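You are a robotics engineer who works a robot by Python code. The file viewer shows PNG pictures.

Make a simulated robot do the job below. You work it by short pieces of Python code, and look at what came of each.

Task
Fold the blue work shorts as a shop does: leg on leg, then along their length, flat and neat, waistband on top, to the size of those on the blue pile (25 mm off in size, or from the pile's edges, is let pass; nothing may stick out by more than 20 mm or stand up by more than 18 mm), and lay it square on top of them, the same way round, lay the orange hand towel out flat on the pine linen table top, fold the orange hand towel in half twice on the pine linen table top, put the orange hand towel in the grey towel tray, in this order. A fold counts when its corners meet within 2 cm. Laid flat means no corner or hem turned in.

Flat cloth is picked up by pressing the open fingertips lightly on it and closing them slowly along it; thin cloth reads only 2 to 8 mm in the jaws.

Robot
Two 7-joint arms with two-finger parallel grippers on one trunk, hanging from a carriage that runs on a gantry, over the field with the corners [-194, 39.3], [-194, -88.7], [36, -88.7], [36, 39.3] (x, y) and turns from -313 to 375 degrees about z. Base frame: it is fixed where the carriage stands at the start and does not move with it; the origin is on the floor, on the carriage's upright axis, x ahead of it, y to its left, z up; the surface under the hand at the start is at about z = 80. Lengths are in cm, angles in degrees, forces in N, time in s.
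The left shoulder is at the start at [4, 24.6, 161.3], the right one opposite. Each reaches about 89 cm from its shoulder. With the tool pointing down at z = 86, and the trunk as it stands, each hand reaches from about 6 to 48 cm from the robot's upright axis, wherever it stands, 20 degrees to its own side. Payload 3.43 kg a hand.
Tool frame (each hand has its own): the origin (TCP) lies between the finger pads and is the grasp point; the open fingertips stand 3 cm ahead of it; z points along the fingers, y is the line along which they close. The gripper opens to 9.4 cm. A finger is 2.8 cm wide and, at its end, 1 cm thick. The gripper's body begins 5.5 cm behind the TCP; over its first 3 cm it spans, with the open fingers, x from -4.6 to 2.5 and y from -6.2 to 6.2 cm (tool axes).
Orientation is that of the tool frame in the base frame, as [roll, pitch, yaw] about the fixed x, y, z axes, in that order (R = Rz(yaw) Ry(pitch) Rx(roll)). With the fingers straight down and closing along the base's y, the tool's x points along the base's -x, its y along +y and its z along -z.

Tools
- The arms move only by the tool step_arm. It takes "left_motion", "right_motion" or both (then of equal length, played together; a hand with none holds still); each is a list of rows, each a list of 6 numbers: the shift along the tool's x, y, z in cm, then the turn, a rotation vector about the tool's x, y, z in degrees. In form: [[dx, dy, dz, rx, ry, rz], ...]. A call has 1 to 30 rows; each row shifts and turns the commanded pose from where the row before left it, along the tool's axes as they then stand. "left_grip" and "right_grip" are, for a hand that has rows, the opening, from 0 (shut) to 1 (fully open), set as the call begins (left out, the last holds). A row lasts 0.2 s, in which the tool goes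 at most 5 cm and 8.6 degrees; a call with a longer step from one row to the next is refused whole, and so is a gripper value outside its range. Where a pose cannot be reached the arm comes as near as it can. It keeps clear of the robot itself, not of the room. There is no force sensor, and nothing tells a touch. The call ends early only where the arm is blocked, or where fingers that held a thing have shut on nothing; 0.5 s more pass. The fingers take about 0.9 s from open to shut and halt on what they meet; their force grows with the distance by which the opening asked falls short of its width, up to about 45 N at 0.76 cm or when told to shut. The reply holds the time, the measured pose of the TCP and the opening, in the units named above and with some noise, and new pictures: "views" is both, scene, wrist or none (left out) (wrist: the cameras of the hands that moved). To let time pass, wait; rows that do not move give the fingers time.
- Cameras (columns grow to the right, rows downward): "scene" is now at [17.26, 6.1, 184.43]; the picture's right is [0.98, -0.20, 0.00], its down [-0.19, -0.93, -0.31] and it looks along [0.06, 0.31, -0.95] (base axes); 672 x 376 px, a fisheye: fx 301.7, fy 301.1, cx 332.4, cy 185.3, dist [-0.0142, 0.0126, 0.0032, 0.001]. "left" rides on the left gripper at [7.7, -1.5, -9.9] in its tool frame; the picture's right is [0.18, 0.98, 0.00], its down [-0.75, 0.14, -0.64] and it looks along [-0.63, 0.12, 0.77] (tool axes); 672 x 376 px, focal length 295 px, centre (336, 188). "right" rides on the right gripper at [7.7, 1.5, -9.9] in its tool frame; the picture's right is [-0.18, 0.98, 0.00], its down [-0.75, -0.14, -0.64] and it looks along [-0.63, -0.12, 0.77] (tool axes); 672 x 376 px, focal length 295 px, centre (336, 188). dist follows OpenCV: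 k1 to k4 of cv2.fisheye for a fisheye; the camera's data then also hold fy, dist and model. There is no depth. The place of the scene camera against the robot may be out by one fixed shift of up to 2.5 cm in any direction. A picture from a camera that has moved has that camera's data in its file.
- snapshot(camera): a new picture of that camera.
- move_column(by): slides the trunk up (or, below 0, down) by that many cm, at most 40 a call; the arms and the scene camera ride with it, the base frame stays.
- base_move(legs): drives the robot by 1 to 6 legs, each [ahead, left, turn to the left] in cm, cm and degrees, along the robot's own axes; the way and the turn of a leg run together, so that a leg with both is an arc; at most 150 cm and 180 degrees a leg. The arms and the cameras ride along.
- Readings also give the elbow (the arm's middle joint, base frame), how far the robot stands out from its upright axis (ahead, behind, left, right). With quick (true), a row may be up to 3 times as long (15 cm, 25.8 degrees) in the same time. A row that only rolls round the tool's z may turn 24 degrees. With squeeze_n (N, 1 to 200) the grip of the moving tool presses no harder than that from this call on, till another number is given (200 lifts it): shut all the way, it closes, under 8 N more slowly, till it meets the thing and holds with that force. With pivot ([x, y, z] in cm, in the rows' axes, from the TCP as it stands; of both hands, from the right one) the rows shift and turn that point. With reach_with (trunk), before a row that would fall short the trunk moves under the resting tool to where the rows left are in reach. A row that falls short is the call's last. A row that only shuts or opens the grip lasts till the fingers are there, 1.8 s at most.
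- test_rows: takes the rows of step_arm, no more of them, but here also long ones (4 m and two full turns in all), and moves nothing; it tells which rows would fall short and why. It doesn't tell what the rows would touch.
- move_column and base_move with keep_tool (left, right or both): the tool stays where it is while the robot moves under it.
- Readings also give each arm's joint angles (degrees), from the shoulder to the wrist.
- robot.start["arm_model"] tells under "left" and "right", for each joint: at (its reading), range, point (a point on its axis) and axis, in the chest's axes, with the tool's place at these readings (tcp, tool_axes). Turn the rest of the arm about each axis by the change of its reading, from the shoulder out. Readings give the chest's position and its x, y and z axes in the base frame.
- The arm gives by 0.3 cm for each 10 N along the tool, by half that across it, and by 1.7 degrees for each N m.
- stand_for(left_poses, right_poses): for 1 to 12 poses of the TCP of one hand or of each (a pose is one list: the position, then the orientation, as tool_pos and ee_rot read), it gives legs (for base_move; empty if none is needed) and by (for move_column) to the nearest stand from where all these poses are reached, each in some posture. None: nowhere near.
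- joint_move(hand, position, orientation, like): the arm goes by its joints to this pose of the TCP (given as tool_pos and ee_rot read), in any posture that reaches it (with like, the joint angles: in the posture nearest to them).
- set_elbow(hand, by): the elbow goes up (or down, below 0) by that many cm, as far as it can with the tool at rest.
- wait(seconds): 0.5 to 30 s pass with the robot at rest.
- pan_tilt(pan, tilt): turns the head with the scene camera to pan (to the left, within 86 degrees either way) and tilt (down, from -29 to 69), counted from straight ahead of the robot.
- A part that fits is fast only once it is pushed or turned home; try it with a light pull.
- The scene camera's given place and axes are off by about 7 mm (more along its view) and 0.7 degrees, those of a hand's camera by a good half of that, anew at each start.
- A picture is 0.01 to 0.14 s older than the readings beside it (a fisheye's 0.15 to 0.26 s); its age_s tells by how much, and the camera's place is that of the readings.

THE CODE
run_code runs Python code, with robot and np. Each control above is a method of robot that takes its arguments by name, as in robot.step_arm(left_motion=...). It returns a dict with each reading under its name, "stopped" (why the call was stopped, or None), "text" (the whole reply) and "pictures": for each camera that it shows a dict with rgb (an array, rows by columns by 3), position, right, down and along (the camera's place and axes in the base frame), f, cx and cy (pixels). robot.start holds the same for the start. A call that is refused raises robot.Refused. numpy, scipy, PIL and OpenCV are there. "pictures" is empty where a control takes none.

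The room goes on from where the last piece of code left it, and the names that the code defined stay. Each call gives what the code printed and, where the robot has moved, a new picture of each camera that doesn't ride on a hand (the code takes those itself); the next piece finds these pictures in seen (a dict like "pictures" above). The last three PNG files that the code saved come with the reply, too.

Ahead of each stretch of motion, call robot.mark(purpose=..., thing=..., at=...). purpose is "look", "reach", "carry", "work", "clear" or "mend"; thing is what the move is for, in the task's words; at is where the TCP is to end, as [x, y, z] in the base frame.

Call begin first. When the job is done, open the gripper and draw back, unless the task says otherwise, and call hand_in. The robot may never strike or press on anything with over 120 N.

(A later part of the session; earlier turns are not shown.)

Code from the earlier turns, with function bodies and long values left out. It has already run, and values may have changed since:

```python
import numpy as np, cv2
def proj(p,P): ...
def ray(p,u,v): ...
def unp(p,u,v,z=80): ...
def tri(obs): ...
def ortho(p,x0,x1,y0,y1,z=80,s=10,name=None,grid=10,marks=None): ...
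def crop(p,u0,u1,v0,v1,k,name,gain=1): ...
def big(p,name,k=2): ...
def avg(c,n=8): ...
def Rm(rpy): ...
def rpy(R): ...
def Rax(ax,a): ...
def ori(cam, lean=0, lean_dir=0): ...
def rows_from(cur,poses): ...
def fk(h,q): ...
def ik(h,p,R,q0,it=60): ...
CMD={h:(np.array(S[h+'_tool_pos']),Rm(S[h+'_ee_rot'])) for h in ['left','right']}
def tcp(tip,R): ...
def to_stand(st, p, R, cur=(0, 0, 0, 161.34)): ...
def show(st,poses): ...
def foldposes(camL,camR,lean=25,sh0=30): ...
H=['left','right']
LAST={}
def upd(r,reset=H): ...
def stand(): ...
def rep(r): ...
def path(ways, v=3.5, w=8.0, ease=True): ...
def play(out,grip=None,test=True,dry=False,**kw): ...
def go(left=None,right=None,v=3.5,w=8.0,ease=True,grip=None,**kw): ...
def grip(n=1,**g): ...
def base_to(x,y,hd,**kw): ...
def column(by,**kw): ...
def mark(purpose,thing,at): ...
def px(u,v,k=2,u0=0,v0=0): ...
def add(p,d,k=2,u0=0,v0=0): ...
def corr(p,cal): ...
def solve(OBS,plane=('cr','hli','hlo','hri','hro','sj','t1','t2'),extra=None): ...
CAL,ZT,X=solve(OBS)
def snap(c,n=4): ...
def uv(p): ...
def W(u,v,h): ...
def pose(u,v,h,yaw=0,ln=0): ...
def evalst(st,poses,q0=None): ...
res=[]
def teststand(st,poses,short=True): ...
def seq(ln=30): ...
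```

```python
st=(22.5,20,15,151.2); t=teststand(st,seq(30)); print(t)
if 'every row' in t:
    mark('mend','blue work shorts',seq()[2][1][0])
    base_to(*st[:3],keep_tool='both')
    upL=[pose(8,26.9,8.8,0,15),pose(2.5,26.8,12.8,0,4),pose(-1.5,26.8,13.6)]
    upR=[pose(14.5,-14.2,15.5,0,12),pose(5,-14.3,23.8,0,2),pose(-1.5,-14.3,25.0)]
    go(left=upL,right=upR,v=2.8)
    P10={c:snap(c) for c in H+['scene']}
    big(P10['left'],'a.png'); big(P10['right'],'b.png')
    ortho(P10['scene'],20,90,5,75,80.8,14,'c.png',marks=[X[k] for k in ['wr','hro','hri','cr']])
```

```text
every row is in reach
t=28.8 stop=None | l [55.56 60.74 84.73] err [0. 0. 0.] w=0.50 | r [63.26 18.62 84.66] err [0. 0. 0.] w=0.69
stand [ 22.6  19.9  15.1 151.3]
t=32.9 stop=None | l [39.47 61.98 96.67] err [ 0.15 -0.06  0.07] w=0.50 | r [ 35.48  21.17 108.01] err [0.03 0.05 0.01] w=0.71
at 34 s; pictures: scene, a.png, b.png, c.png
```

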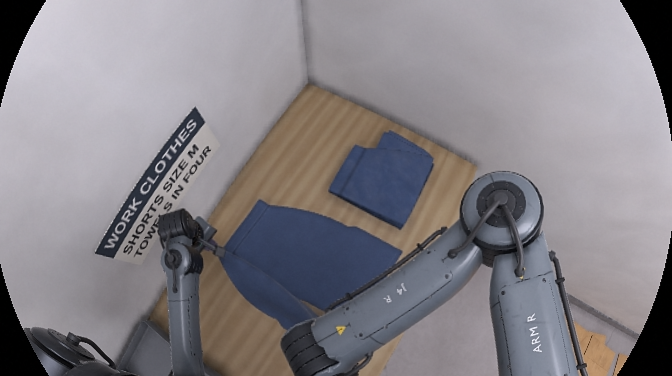

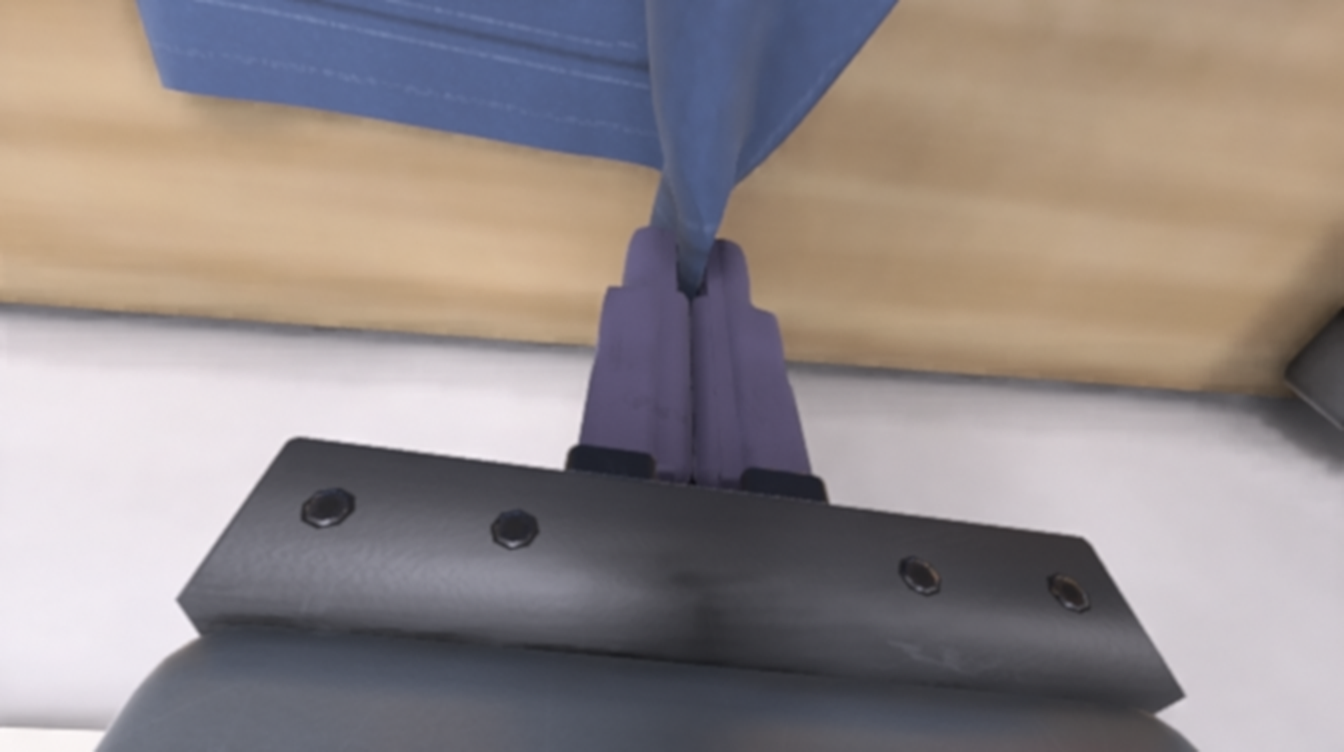

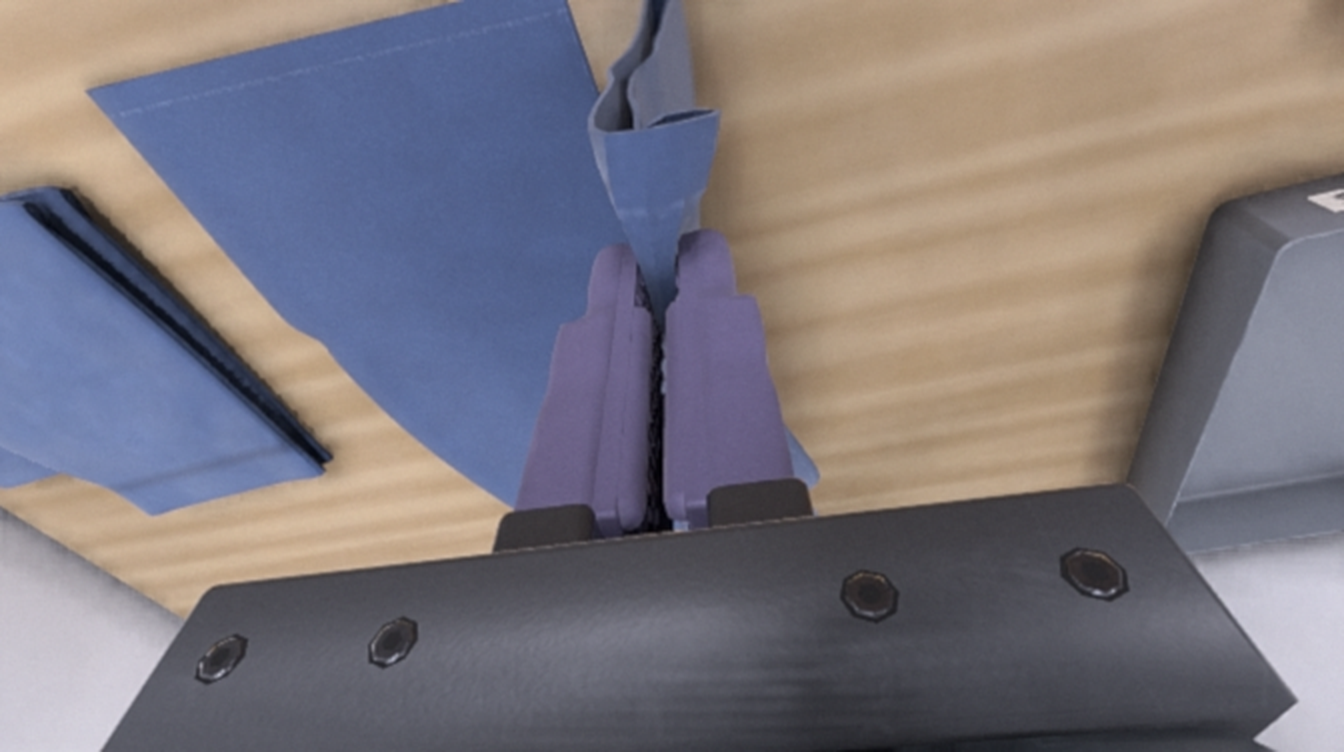

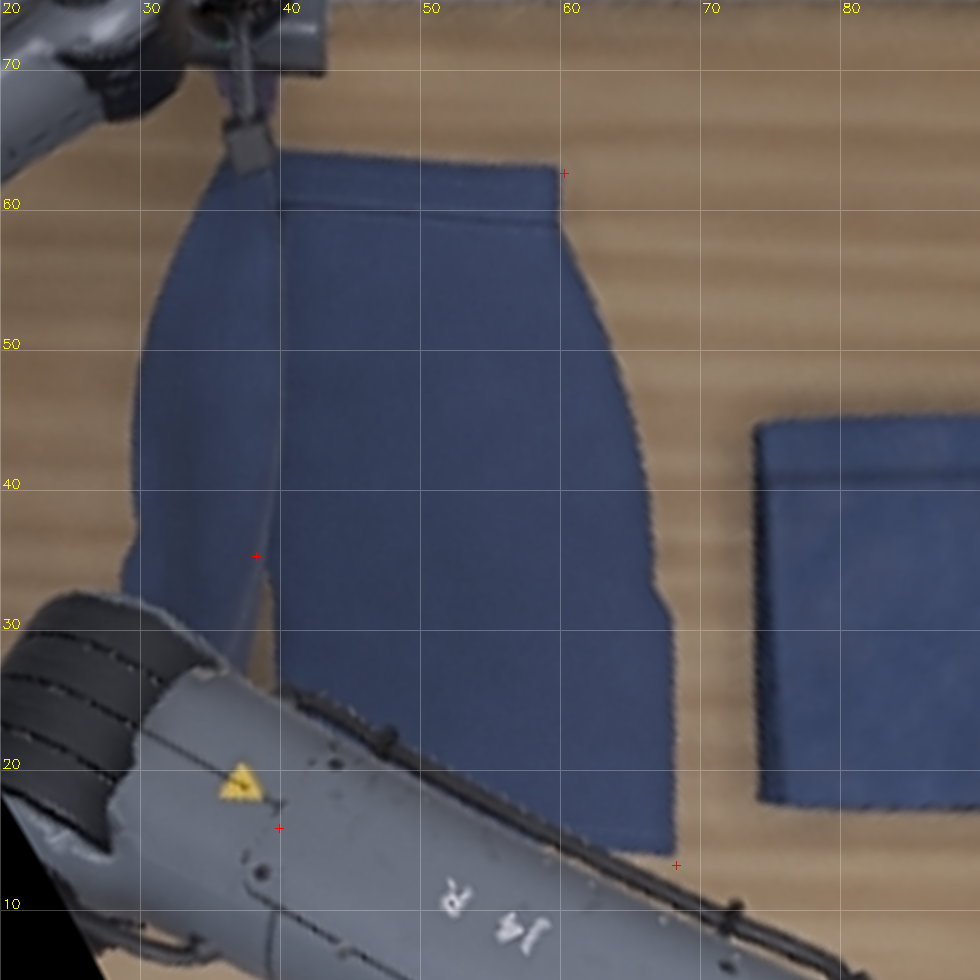

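```python
mark('work','blue work shorts',pose(25,-14.2,1.6,0,30)[0])
go(left=[pose(3.5,26.9,10.8,0,3),pose(9,27,5.5,0,18)],right=[pose(3.5,-14.3,22.2,0,2),pose(10.5,-14.2,15.6,0,10)],v=2.5)
def look(box=(20,90,5,75),z=80.8,s=14,marks=None):
    P={c:snap(c) for c in H+['scene']}
    big(P['left'],'a.png'); big(P['right'],'b.png'); ortho(P['scene'],*box,z,s,'c.png',marks=marks); return P
P11=look(marks=[X[k] for k in ['wr','hro','hri','cr','sj']])
```

```text
t=37.1 stop=None | l [50.86 61.1  88.39] err [ 0.15 -0.07  0.04] w=0.50 | r [48.   20.14 98.62] err [0.07 0.09 0.07] w=0.71
at 38 s; pictures: scene, a.png, b.png, c.png
```

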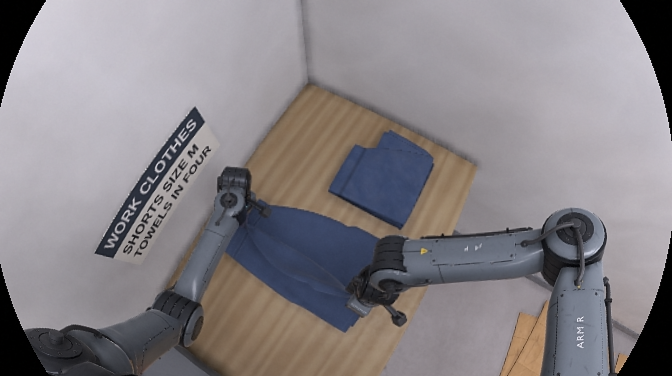

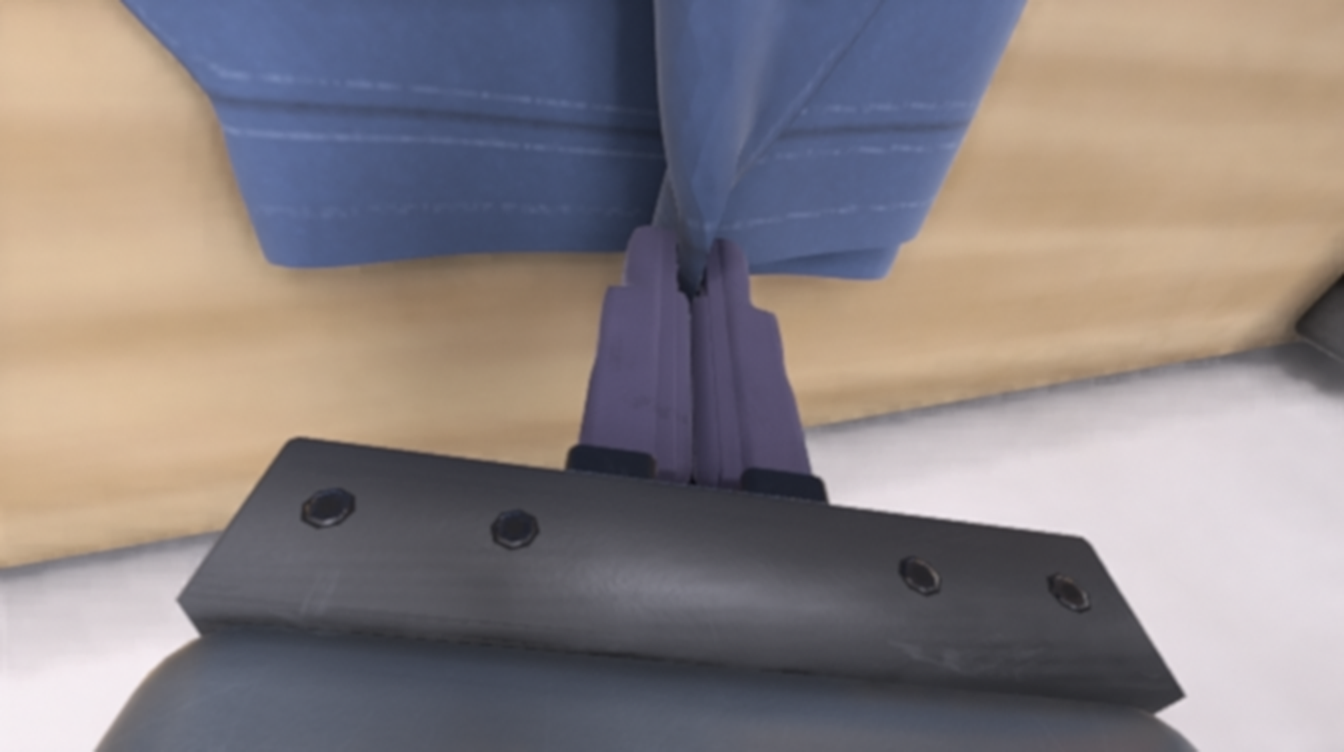

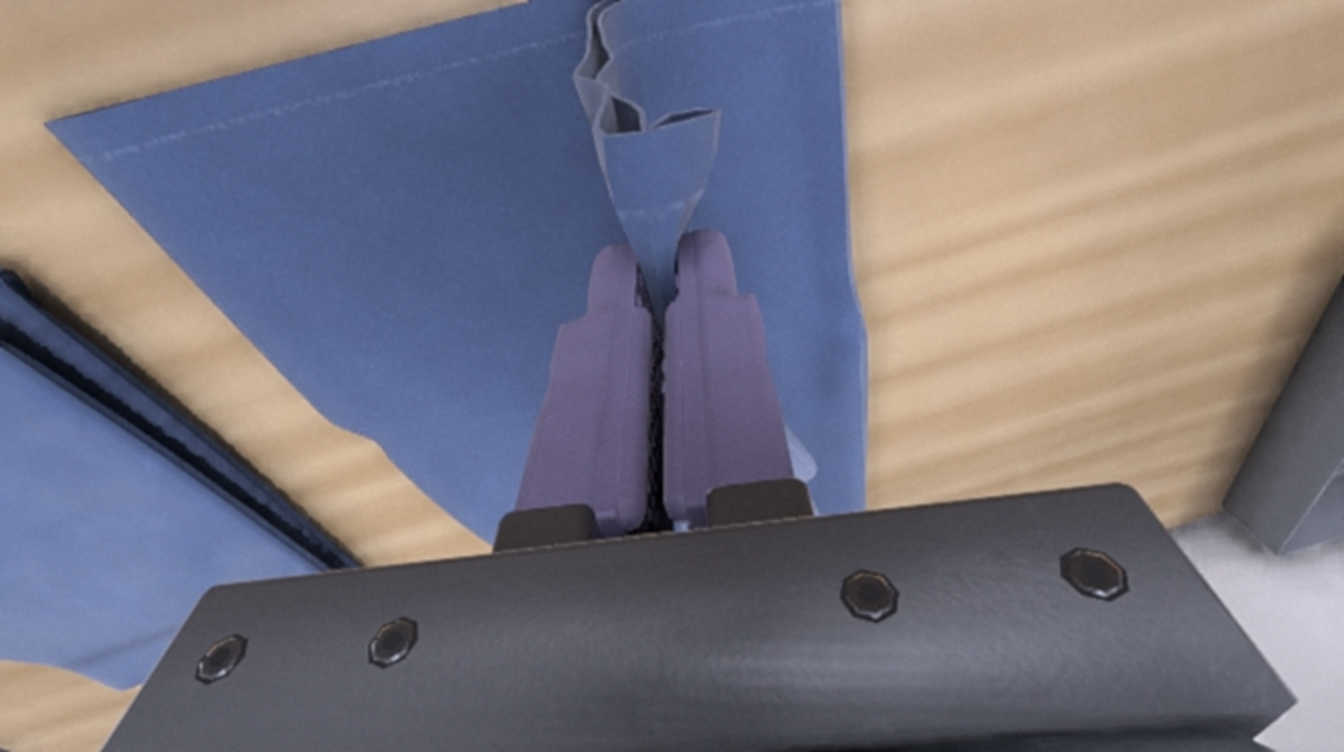

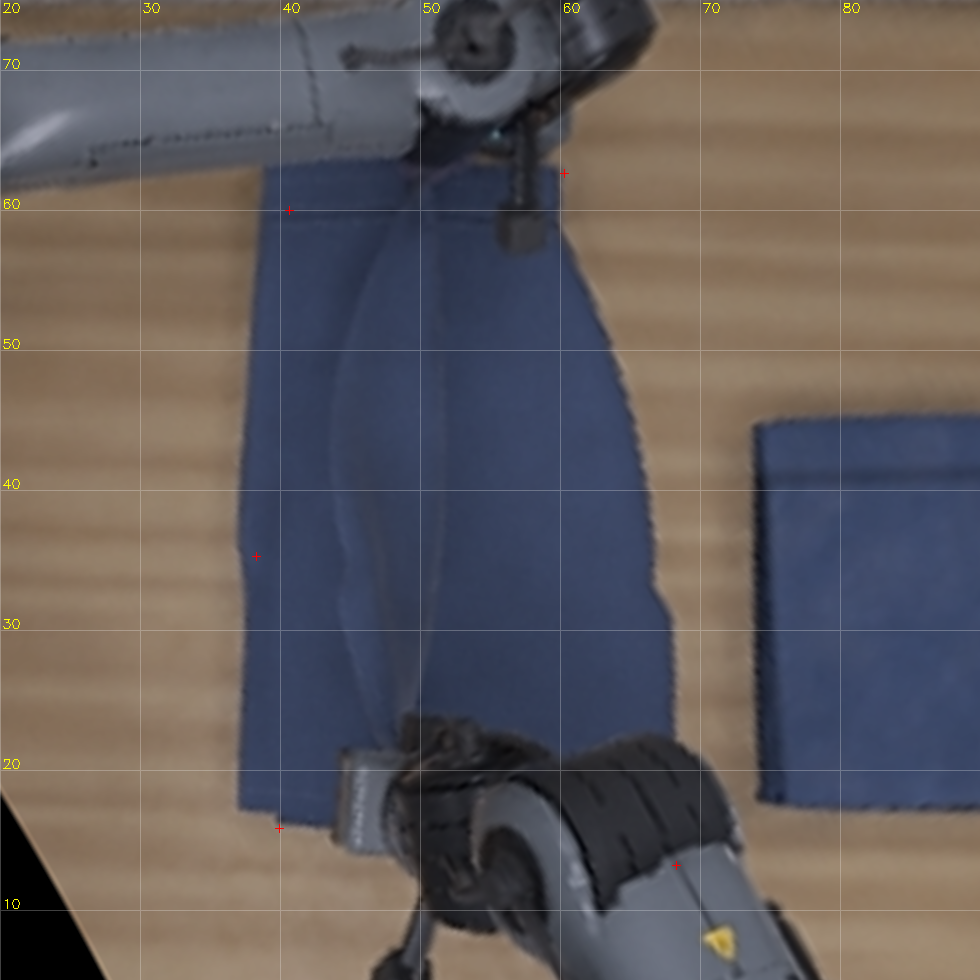

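```python
go(left=[pose(12,27,4.3,0,24),pose(13.2,27,3,0,29),pose(13.7,27,2.0,0,32)],right=[pose(19.3,-14.3,11,0,20),pose(23.8,-14.4,5.2,0,30),pose(25.2,-14.5,2.0,0,35)],v=2.2)
P12=look(marks=[X[k] for k in ['wr','hro','hri','cr','sj']])
```

```text
Traceback (most recent call last):
  File "code28", line 2, in <module>
    go(left=[pose(12,27,4.3,0,24),pose(13.2,27,3,0,29),pose(13.7,27,2.0,0,32)],right=[pose(19.3,-14.3,11,0,20),pose(23.8,-14.4,5.2,0,30),pose(25.2,-14.5,2.0,0,35)],v=2.2)
    ~~^^^^^^^^^^^^^^^^^^^^^^^^^^^^^^^^^^^^^^^^^^^^^^^^^^^^^^^^^^^^^^^^^^^^^^^^^^^^^^^^^^^^^^^^^^^^^^^^^^^^^^^^^^^^^^^^^^^^^^^^^^^^^^^^^^^^^^^^^^^^^^^^^^^^^^^^^^^^^^^^^^^^
RuntimeError: right hand would fall short: row 11 (row 11: joint 3 at its end (1 is at the shoulder); short by 0.7 cm and 1.0 degrees; another posture of the arm reaches the last pose; with reach_with the robot looks for a place from which the rows are in reach)
at 38 s; pictures: scene
```

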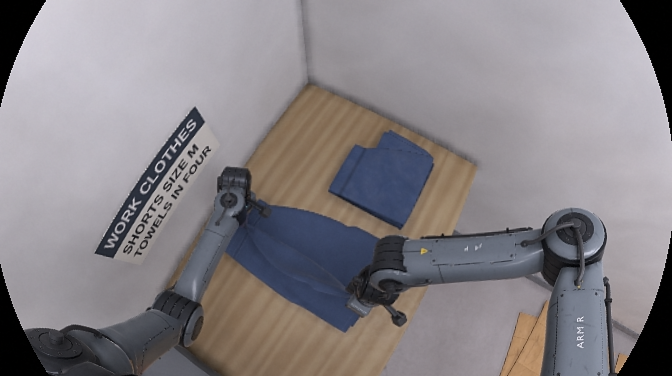

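```python
print(LAST['left_joint angles'],LAST['right_joint angles'],LAST['right_elbow'])
for ln in [32,30,27,24,20]:
    a=dict(left=[pose(12,27,4.3,0,24),pose(13.2,27,3,0,29),pose(13.7,27,2.0,0,32)],right=[pose(19.3,-14.3,11,0,ln*.6),pose(23.8,-14.4,5.2,0,ln*.88),pose(25.2,-14.5,2.0,0,ln)],v=2.2)
    try:
        go(**a); print(ln); break
    except RuntimeError as e: print(ln,e)
print(LAST['left_joint angles'],LAST['right_joint angles'],LAST['right_elbow'])
P12=look(marks=[X[k] for k in ['wr','hro','hri','cr','sj']])
```

```text
[4.1, 6.6, -2.9, 72.2, 15.3, -93.3, 55.7] [74.0, 15.6, -126.4, 108.4, -51.2, -17.5, 108.4] [65.0, -1.0, 140.3]
t=40.3 stop=None | l [56.19 60.6  84.62] err [ 0.14 -0.06  0.08] w=0.50 | r [63.62 18.32 84.62] err [0.02 0.06 0.08] w=0.69
32
[34.9, 2.4, -9.2, 17.1, 9.1, -82.1, 64.9] [53.8, -4.3, -144.0, 23.8, -42.6, 50.4, 72.4] [56.5, 8.1, 129.4]
at 41 s; pictures: scene, a.png, b.png, c.png
```

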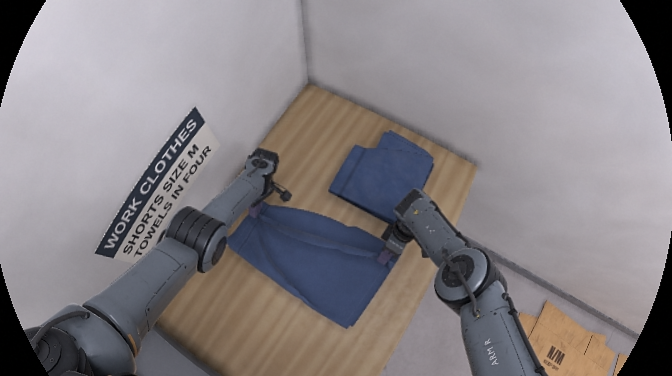

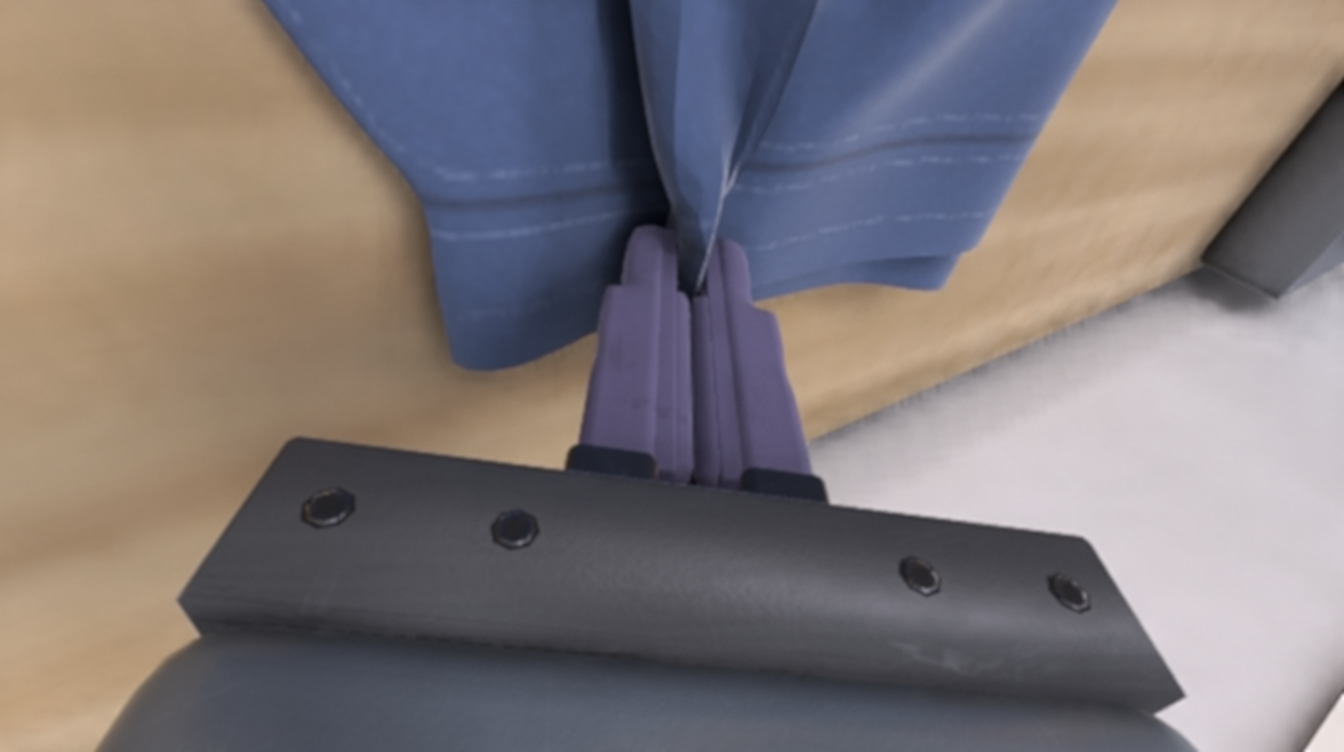

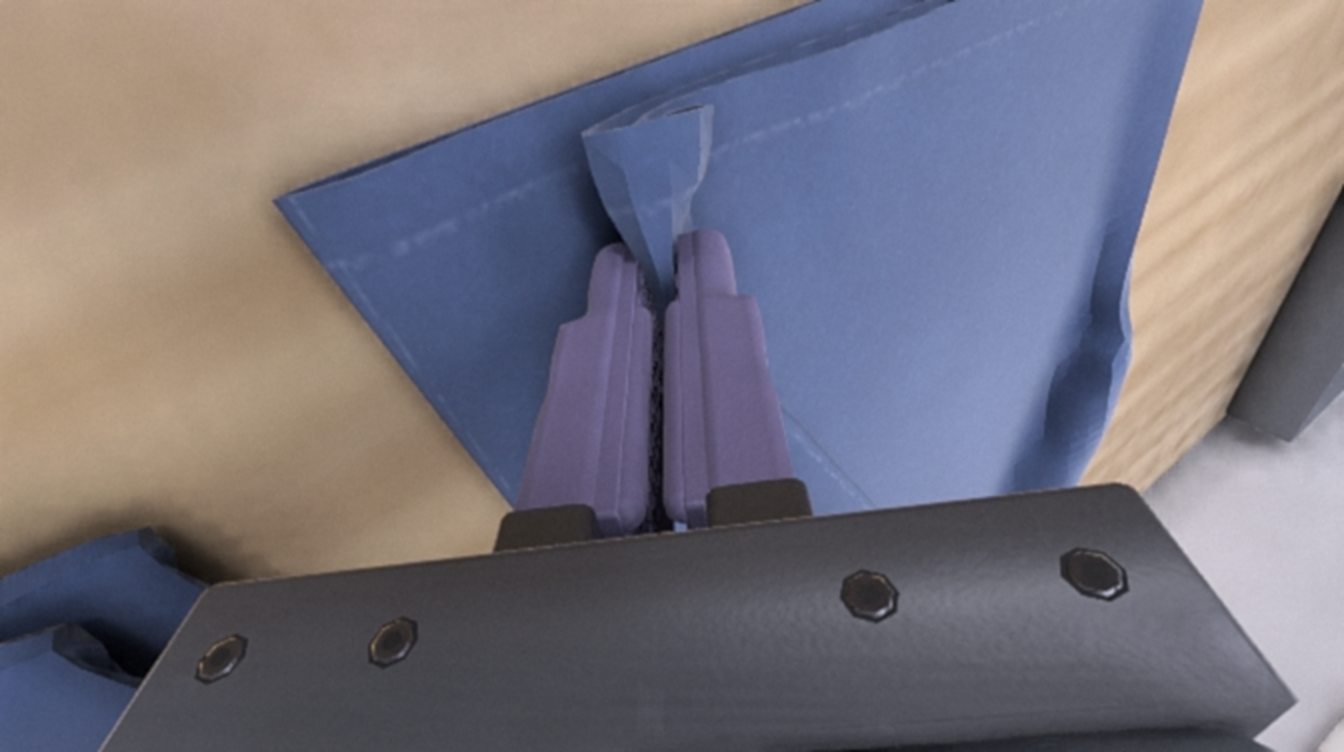

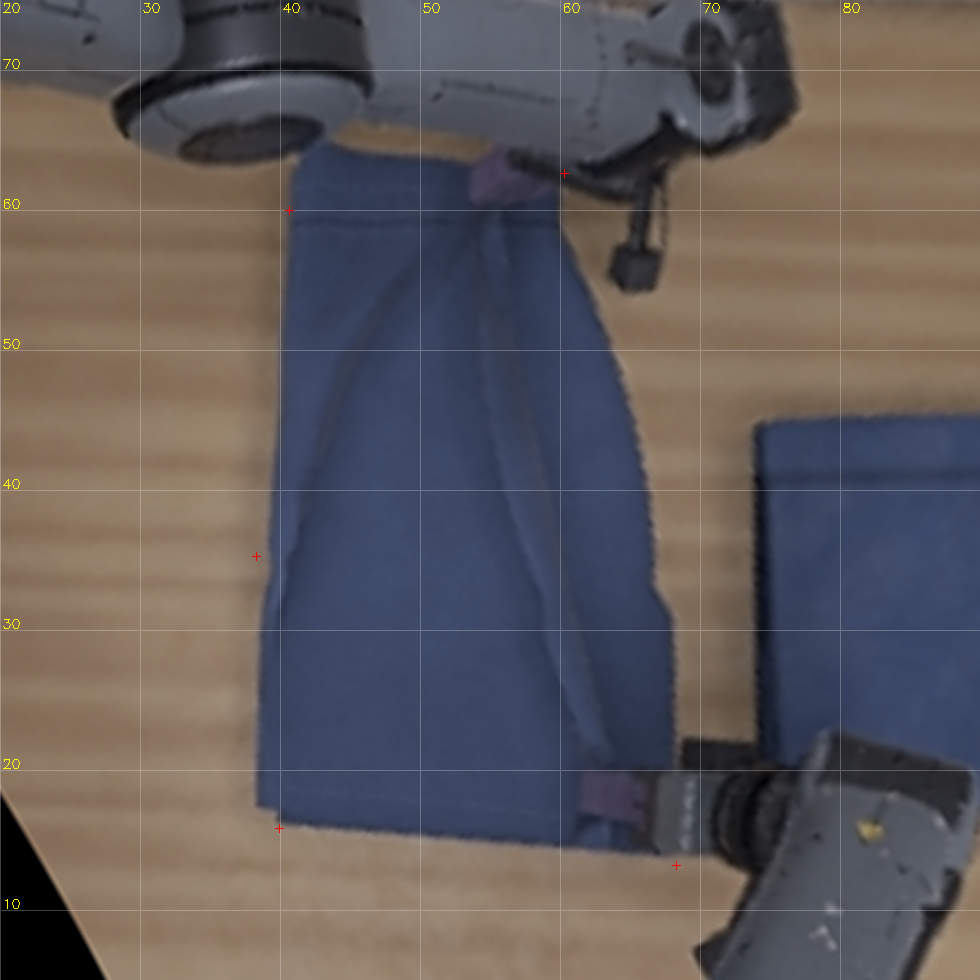

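```python
try:
    go(left=[pose(13.7,26.6,1.9,0,30)],right=[pose(26.2,-14.9,1.9,0,28)],v=1.0,w=3)
    mark('clear','blue work shorts',pose(33,-14.9,4,0,0)[0])
    grip(left=3.0,right=3.0)
except RuntimeError as e: print(e)
P13=look(marks=[X[k] for k in ['wr','hro','hri','cr','sj']])
```

```text
t=41.8 stop=None | l [56.01 60.22 84.49] err [ 0.08 -0.05 -0.01] w=0.50 | r [64.48 17.83 84.59] err [0.11 0.04 0.04] w=0.69
t=42.6 stop=None | l [56.   60.25 84.5 ] err [ 0.07 -0.02  0.  ] w=3.00 | r [64.46 17.83 84.57] err [0.09 0.04 0.02] w=3.00
at 43 s; pictures: scene, a.png, b.png, c.png
```

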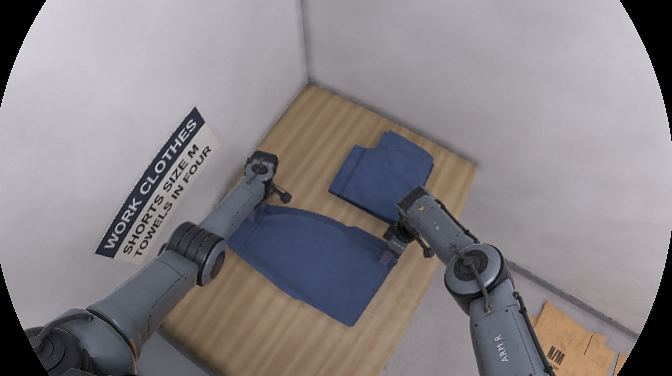

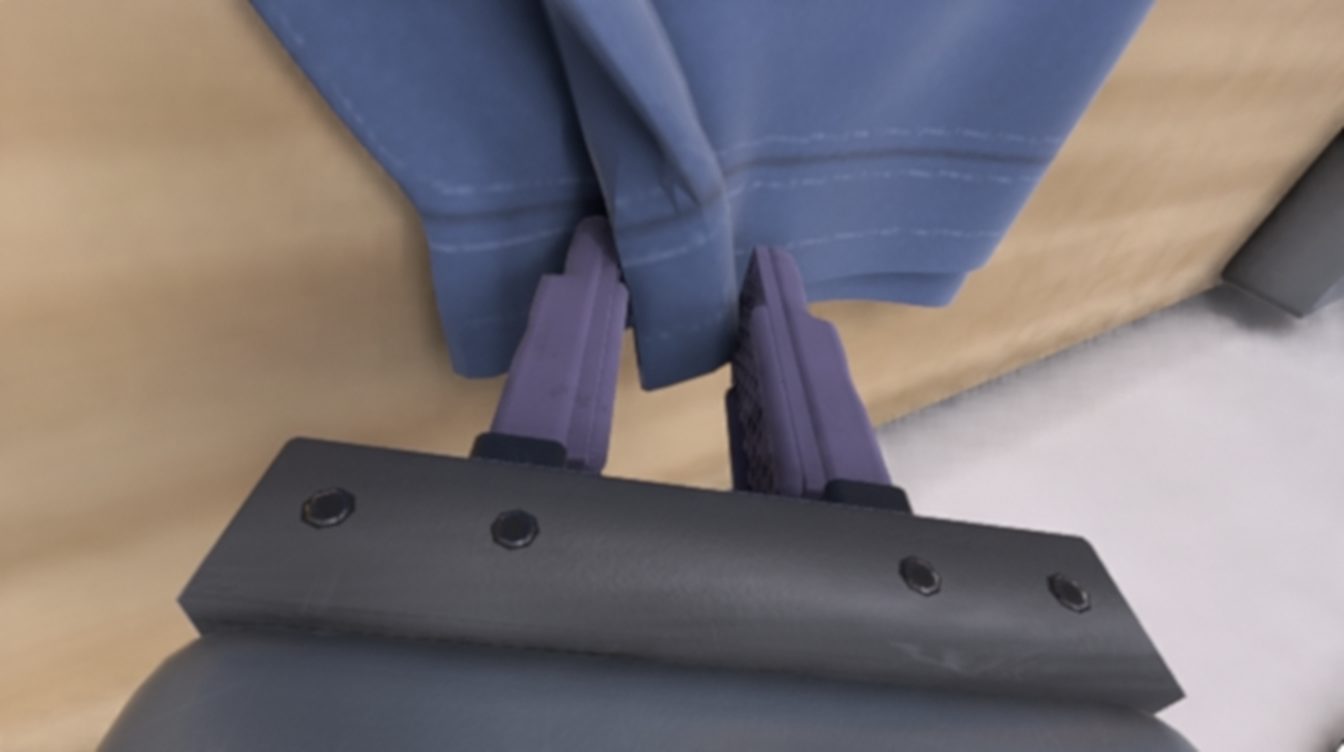

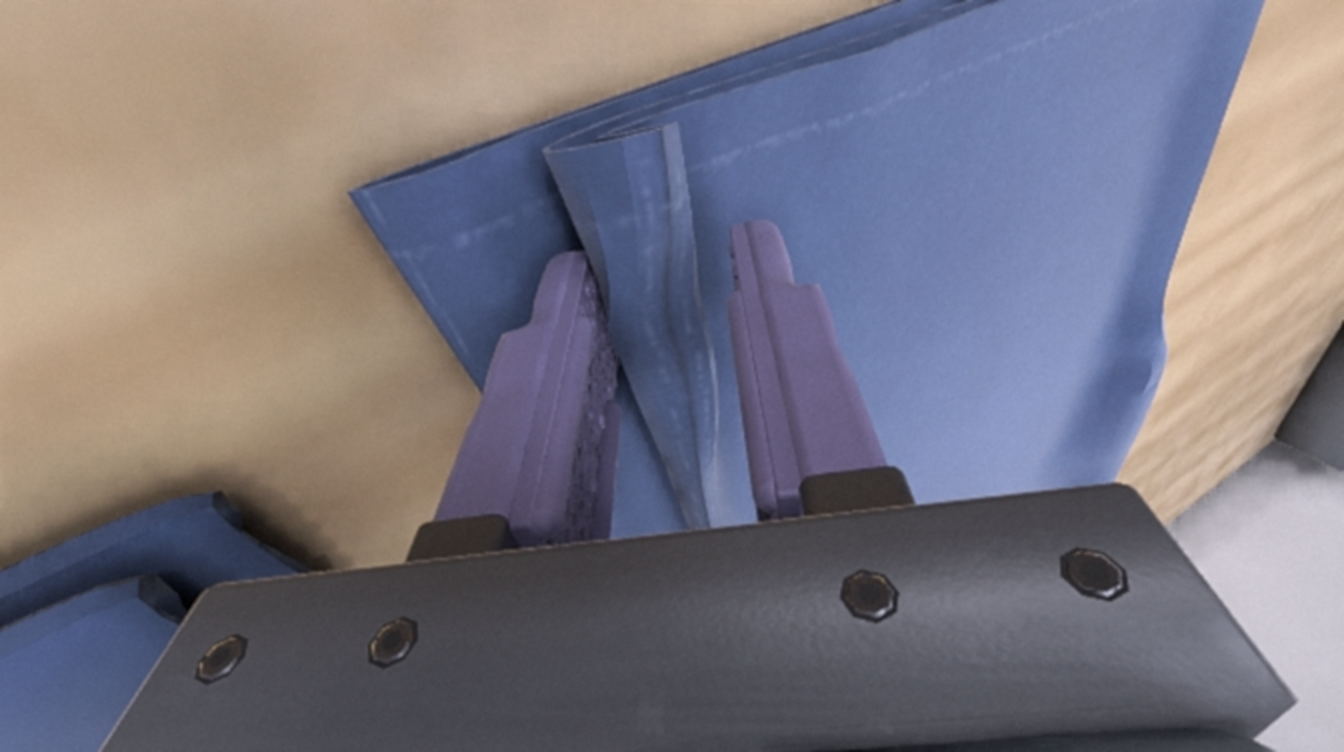

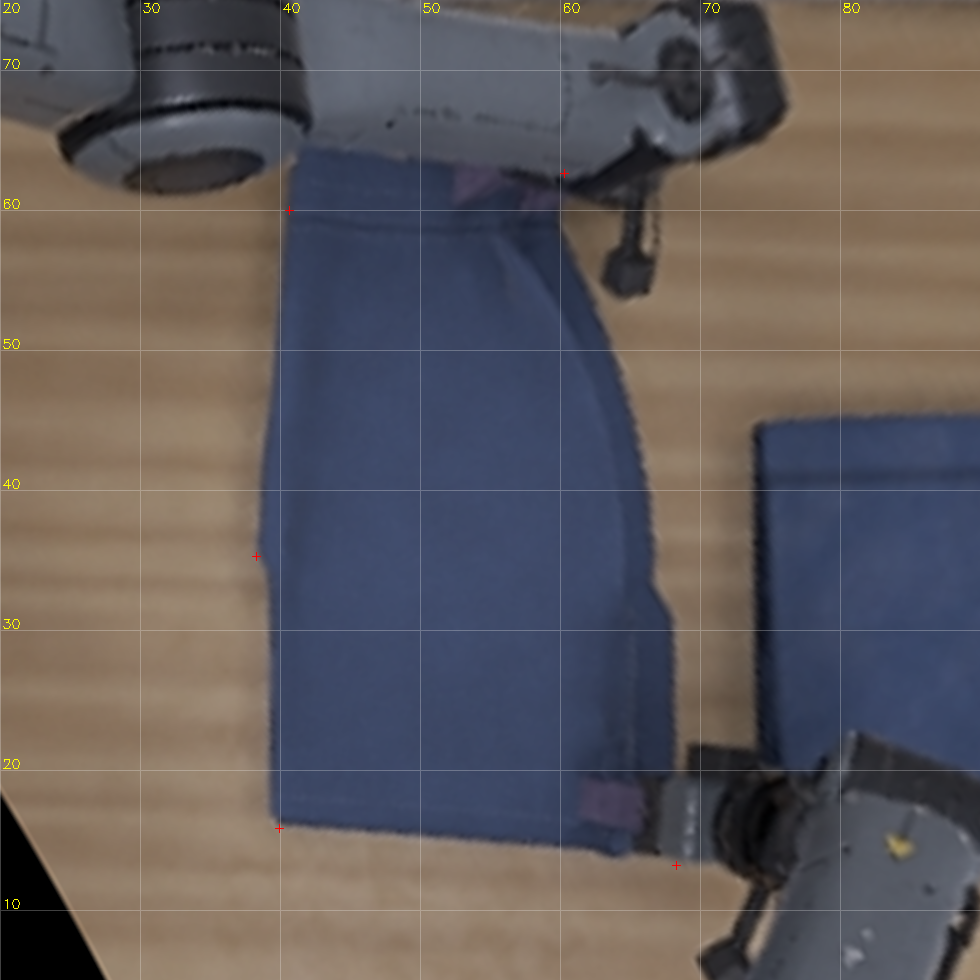

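```python
go(left=[pose(17,26.6,2.0,0,18),pose(20.5,26.4,2.6,0,6),pose(21.5,25,10,0,0)],right=[pose(29,-14.9,2.0,0,16),pose(32,-14.9,3.2,0,6),pose(32,-13,11,0,0)],v=[1.6,1.6,3],w=6)
P14=look(marks=[X[k] for k in ['wr','hro','hri','cr','sj']])
print(LAST['left_joint angles'],LAST['right_joint angles'],LAST['right_elbow'])
```

```text
t=45.1 stop=None | l [62.14 57.98 93.  ] err [ 0.09 -0.11  0.  ] w=3.00 | r [69.04 19.25 94.06] err [ 0.12 -0.02  0.06] w=3.00
[9.6, -0.9, 0.8, 75.1, 14.1, -84.5, 54.8] [69.8, 18.0, -118.6, 75.4, -52.0, -10.6, 79.4] [64.4, -2.4, 138.5]
at 45 s; pictures: scene, a.png, b.png, c.png
```

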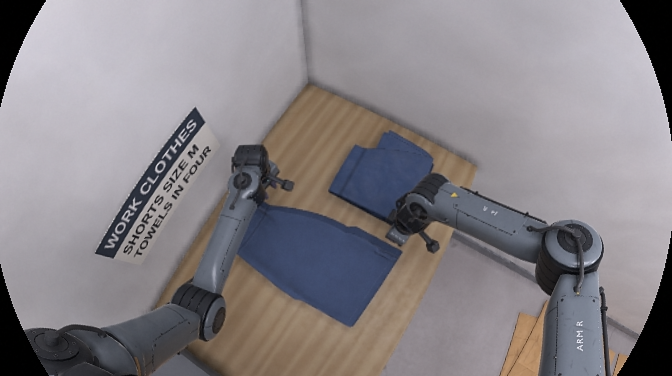

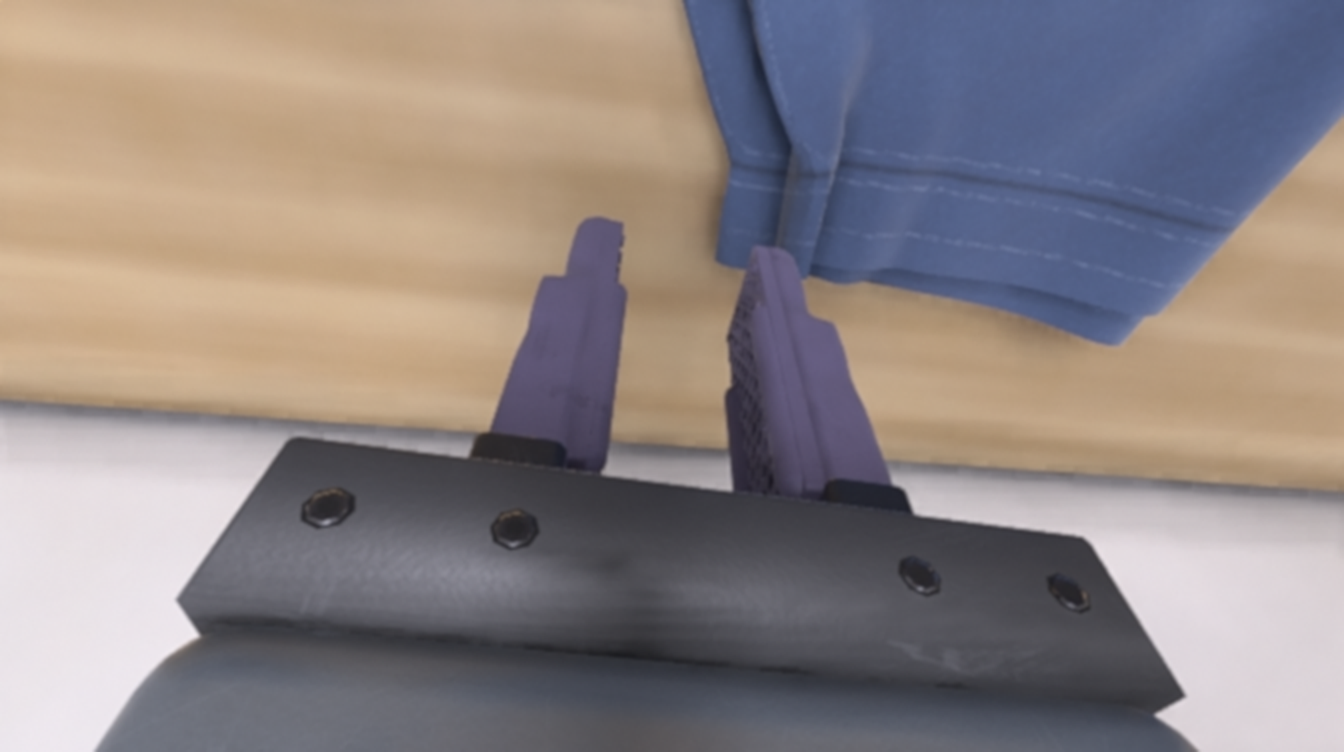

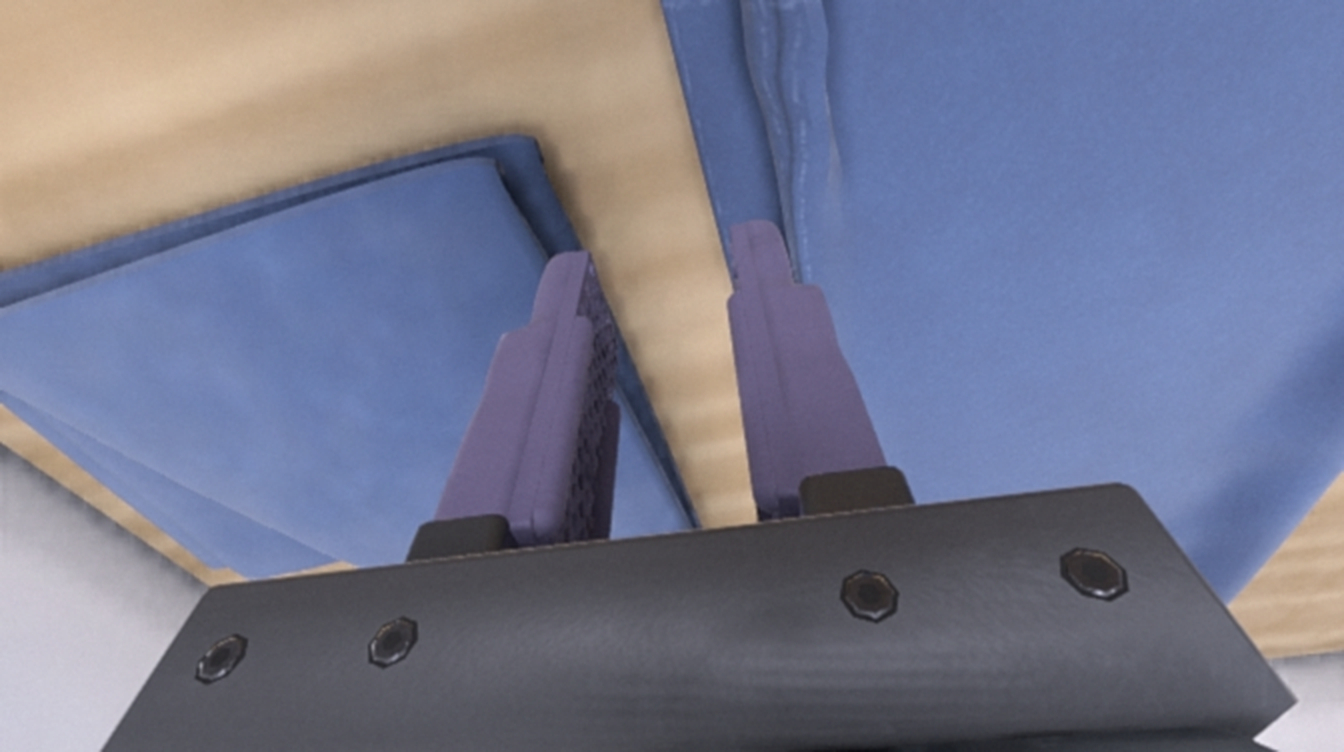

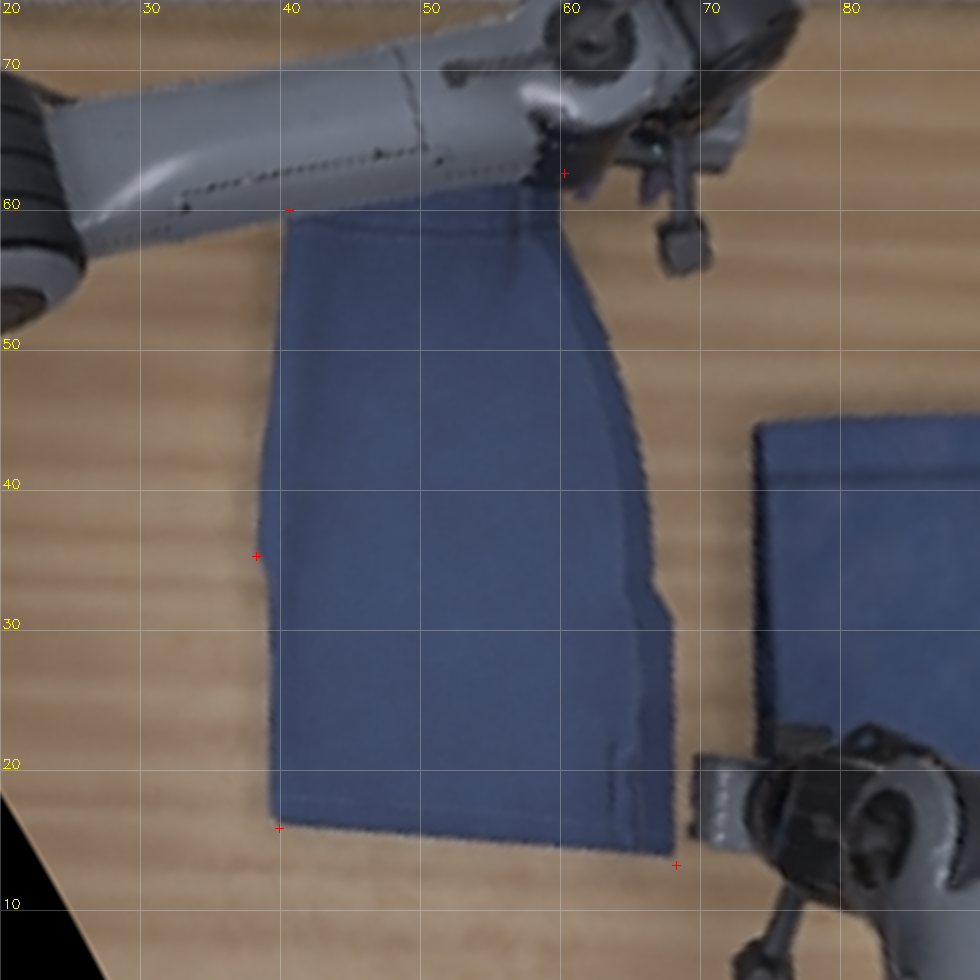

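```python
Pl=snap('left',12);Pr=snap('right',12);Ps=snap('scene',12)
crop(Pl,320,480,0,160,6,'a.png',1.5)
crop(Pr,310,460,0,160,6,'b.png',1.4)
crop(Ps,330,420,210,300,11,'c.png',1.8)
```

```text
at 45 s; pictures: a.png, b.png, c.png
```

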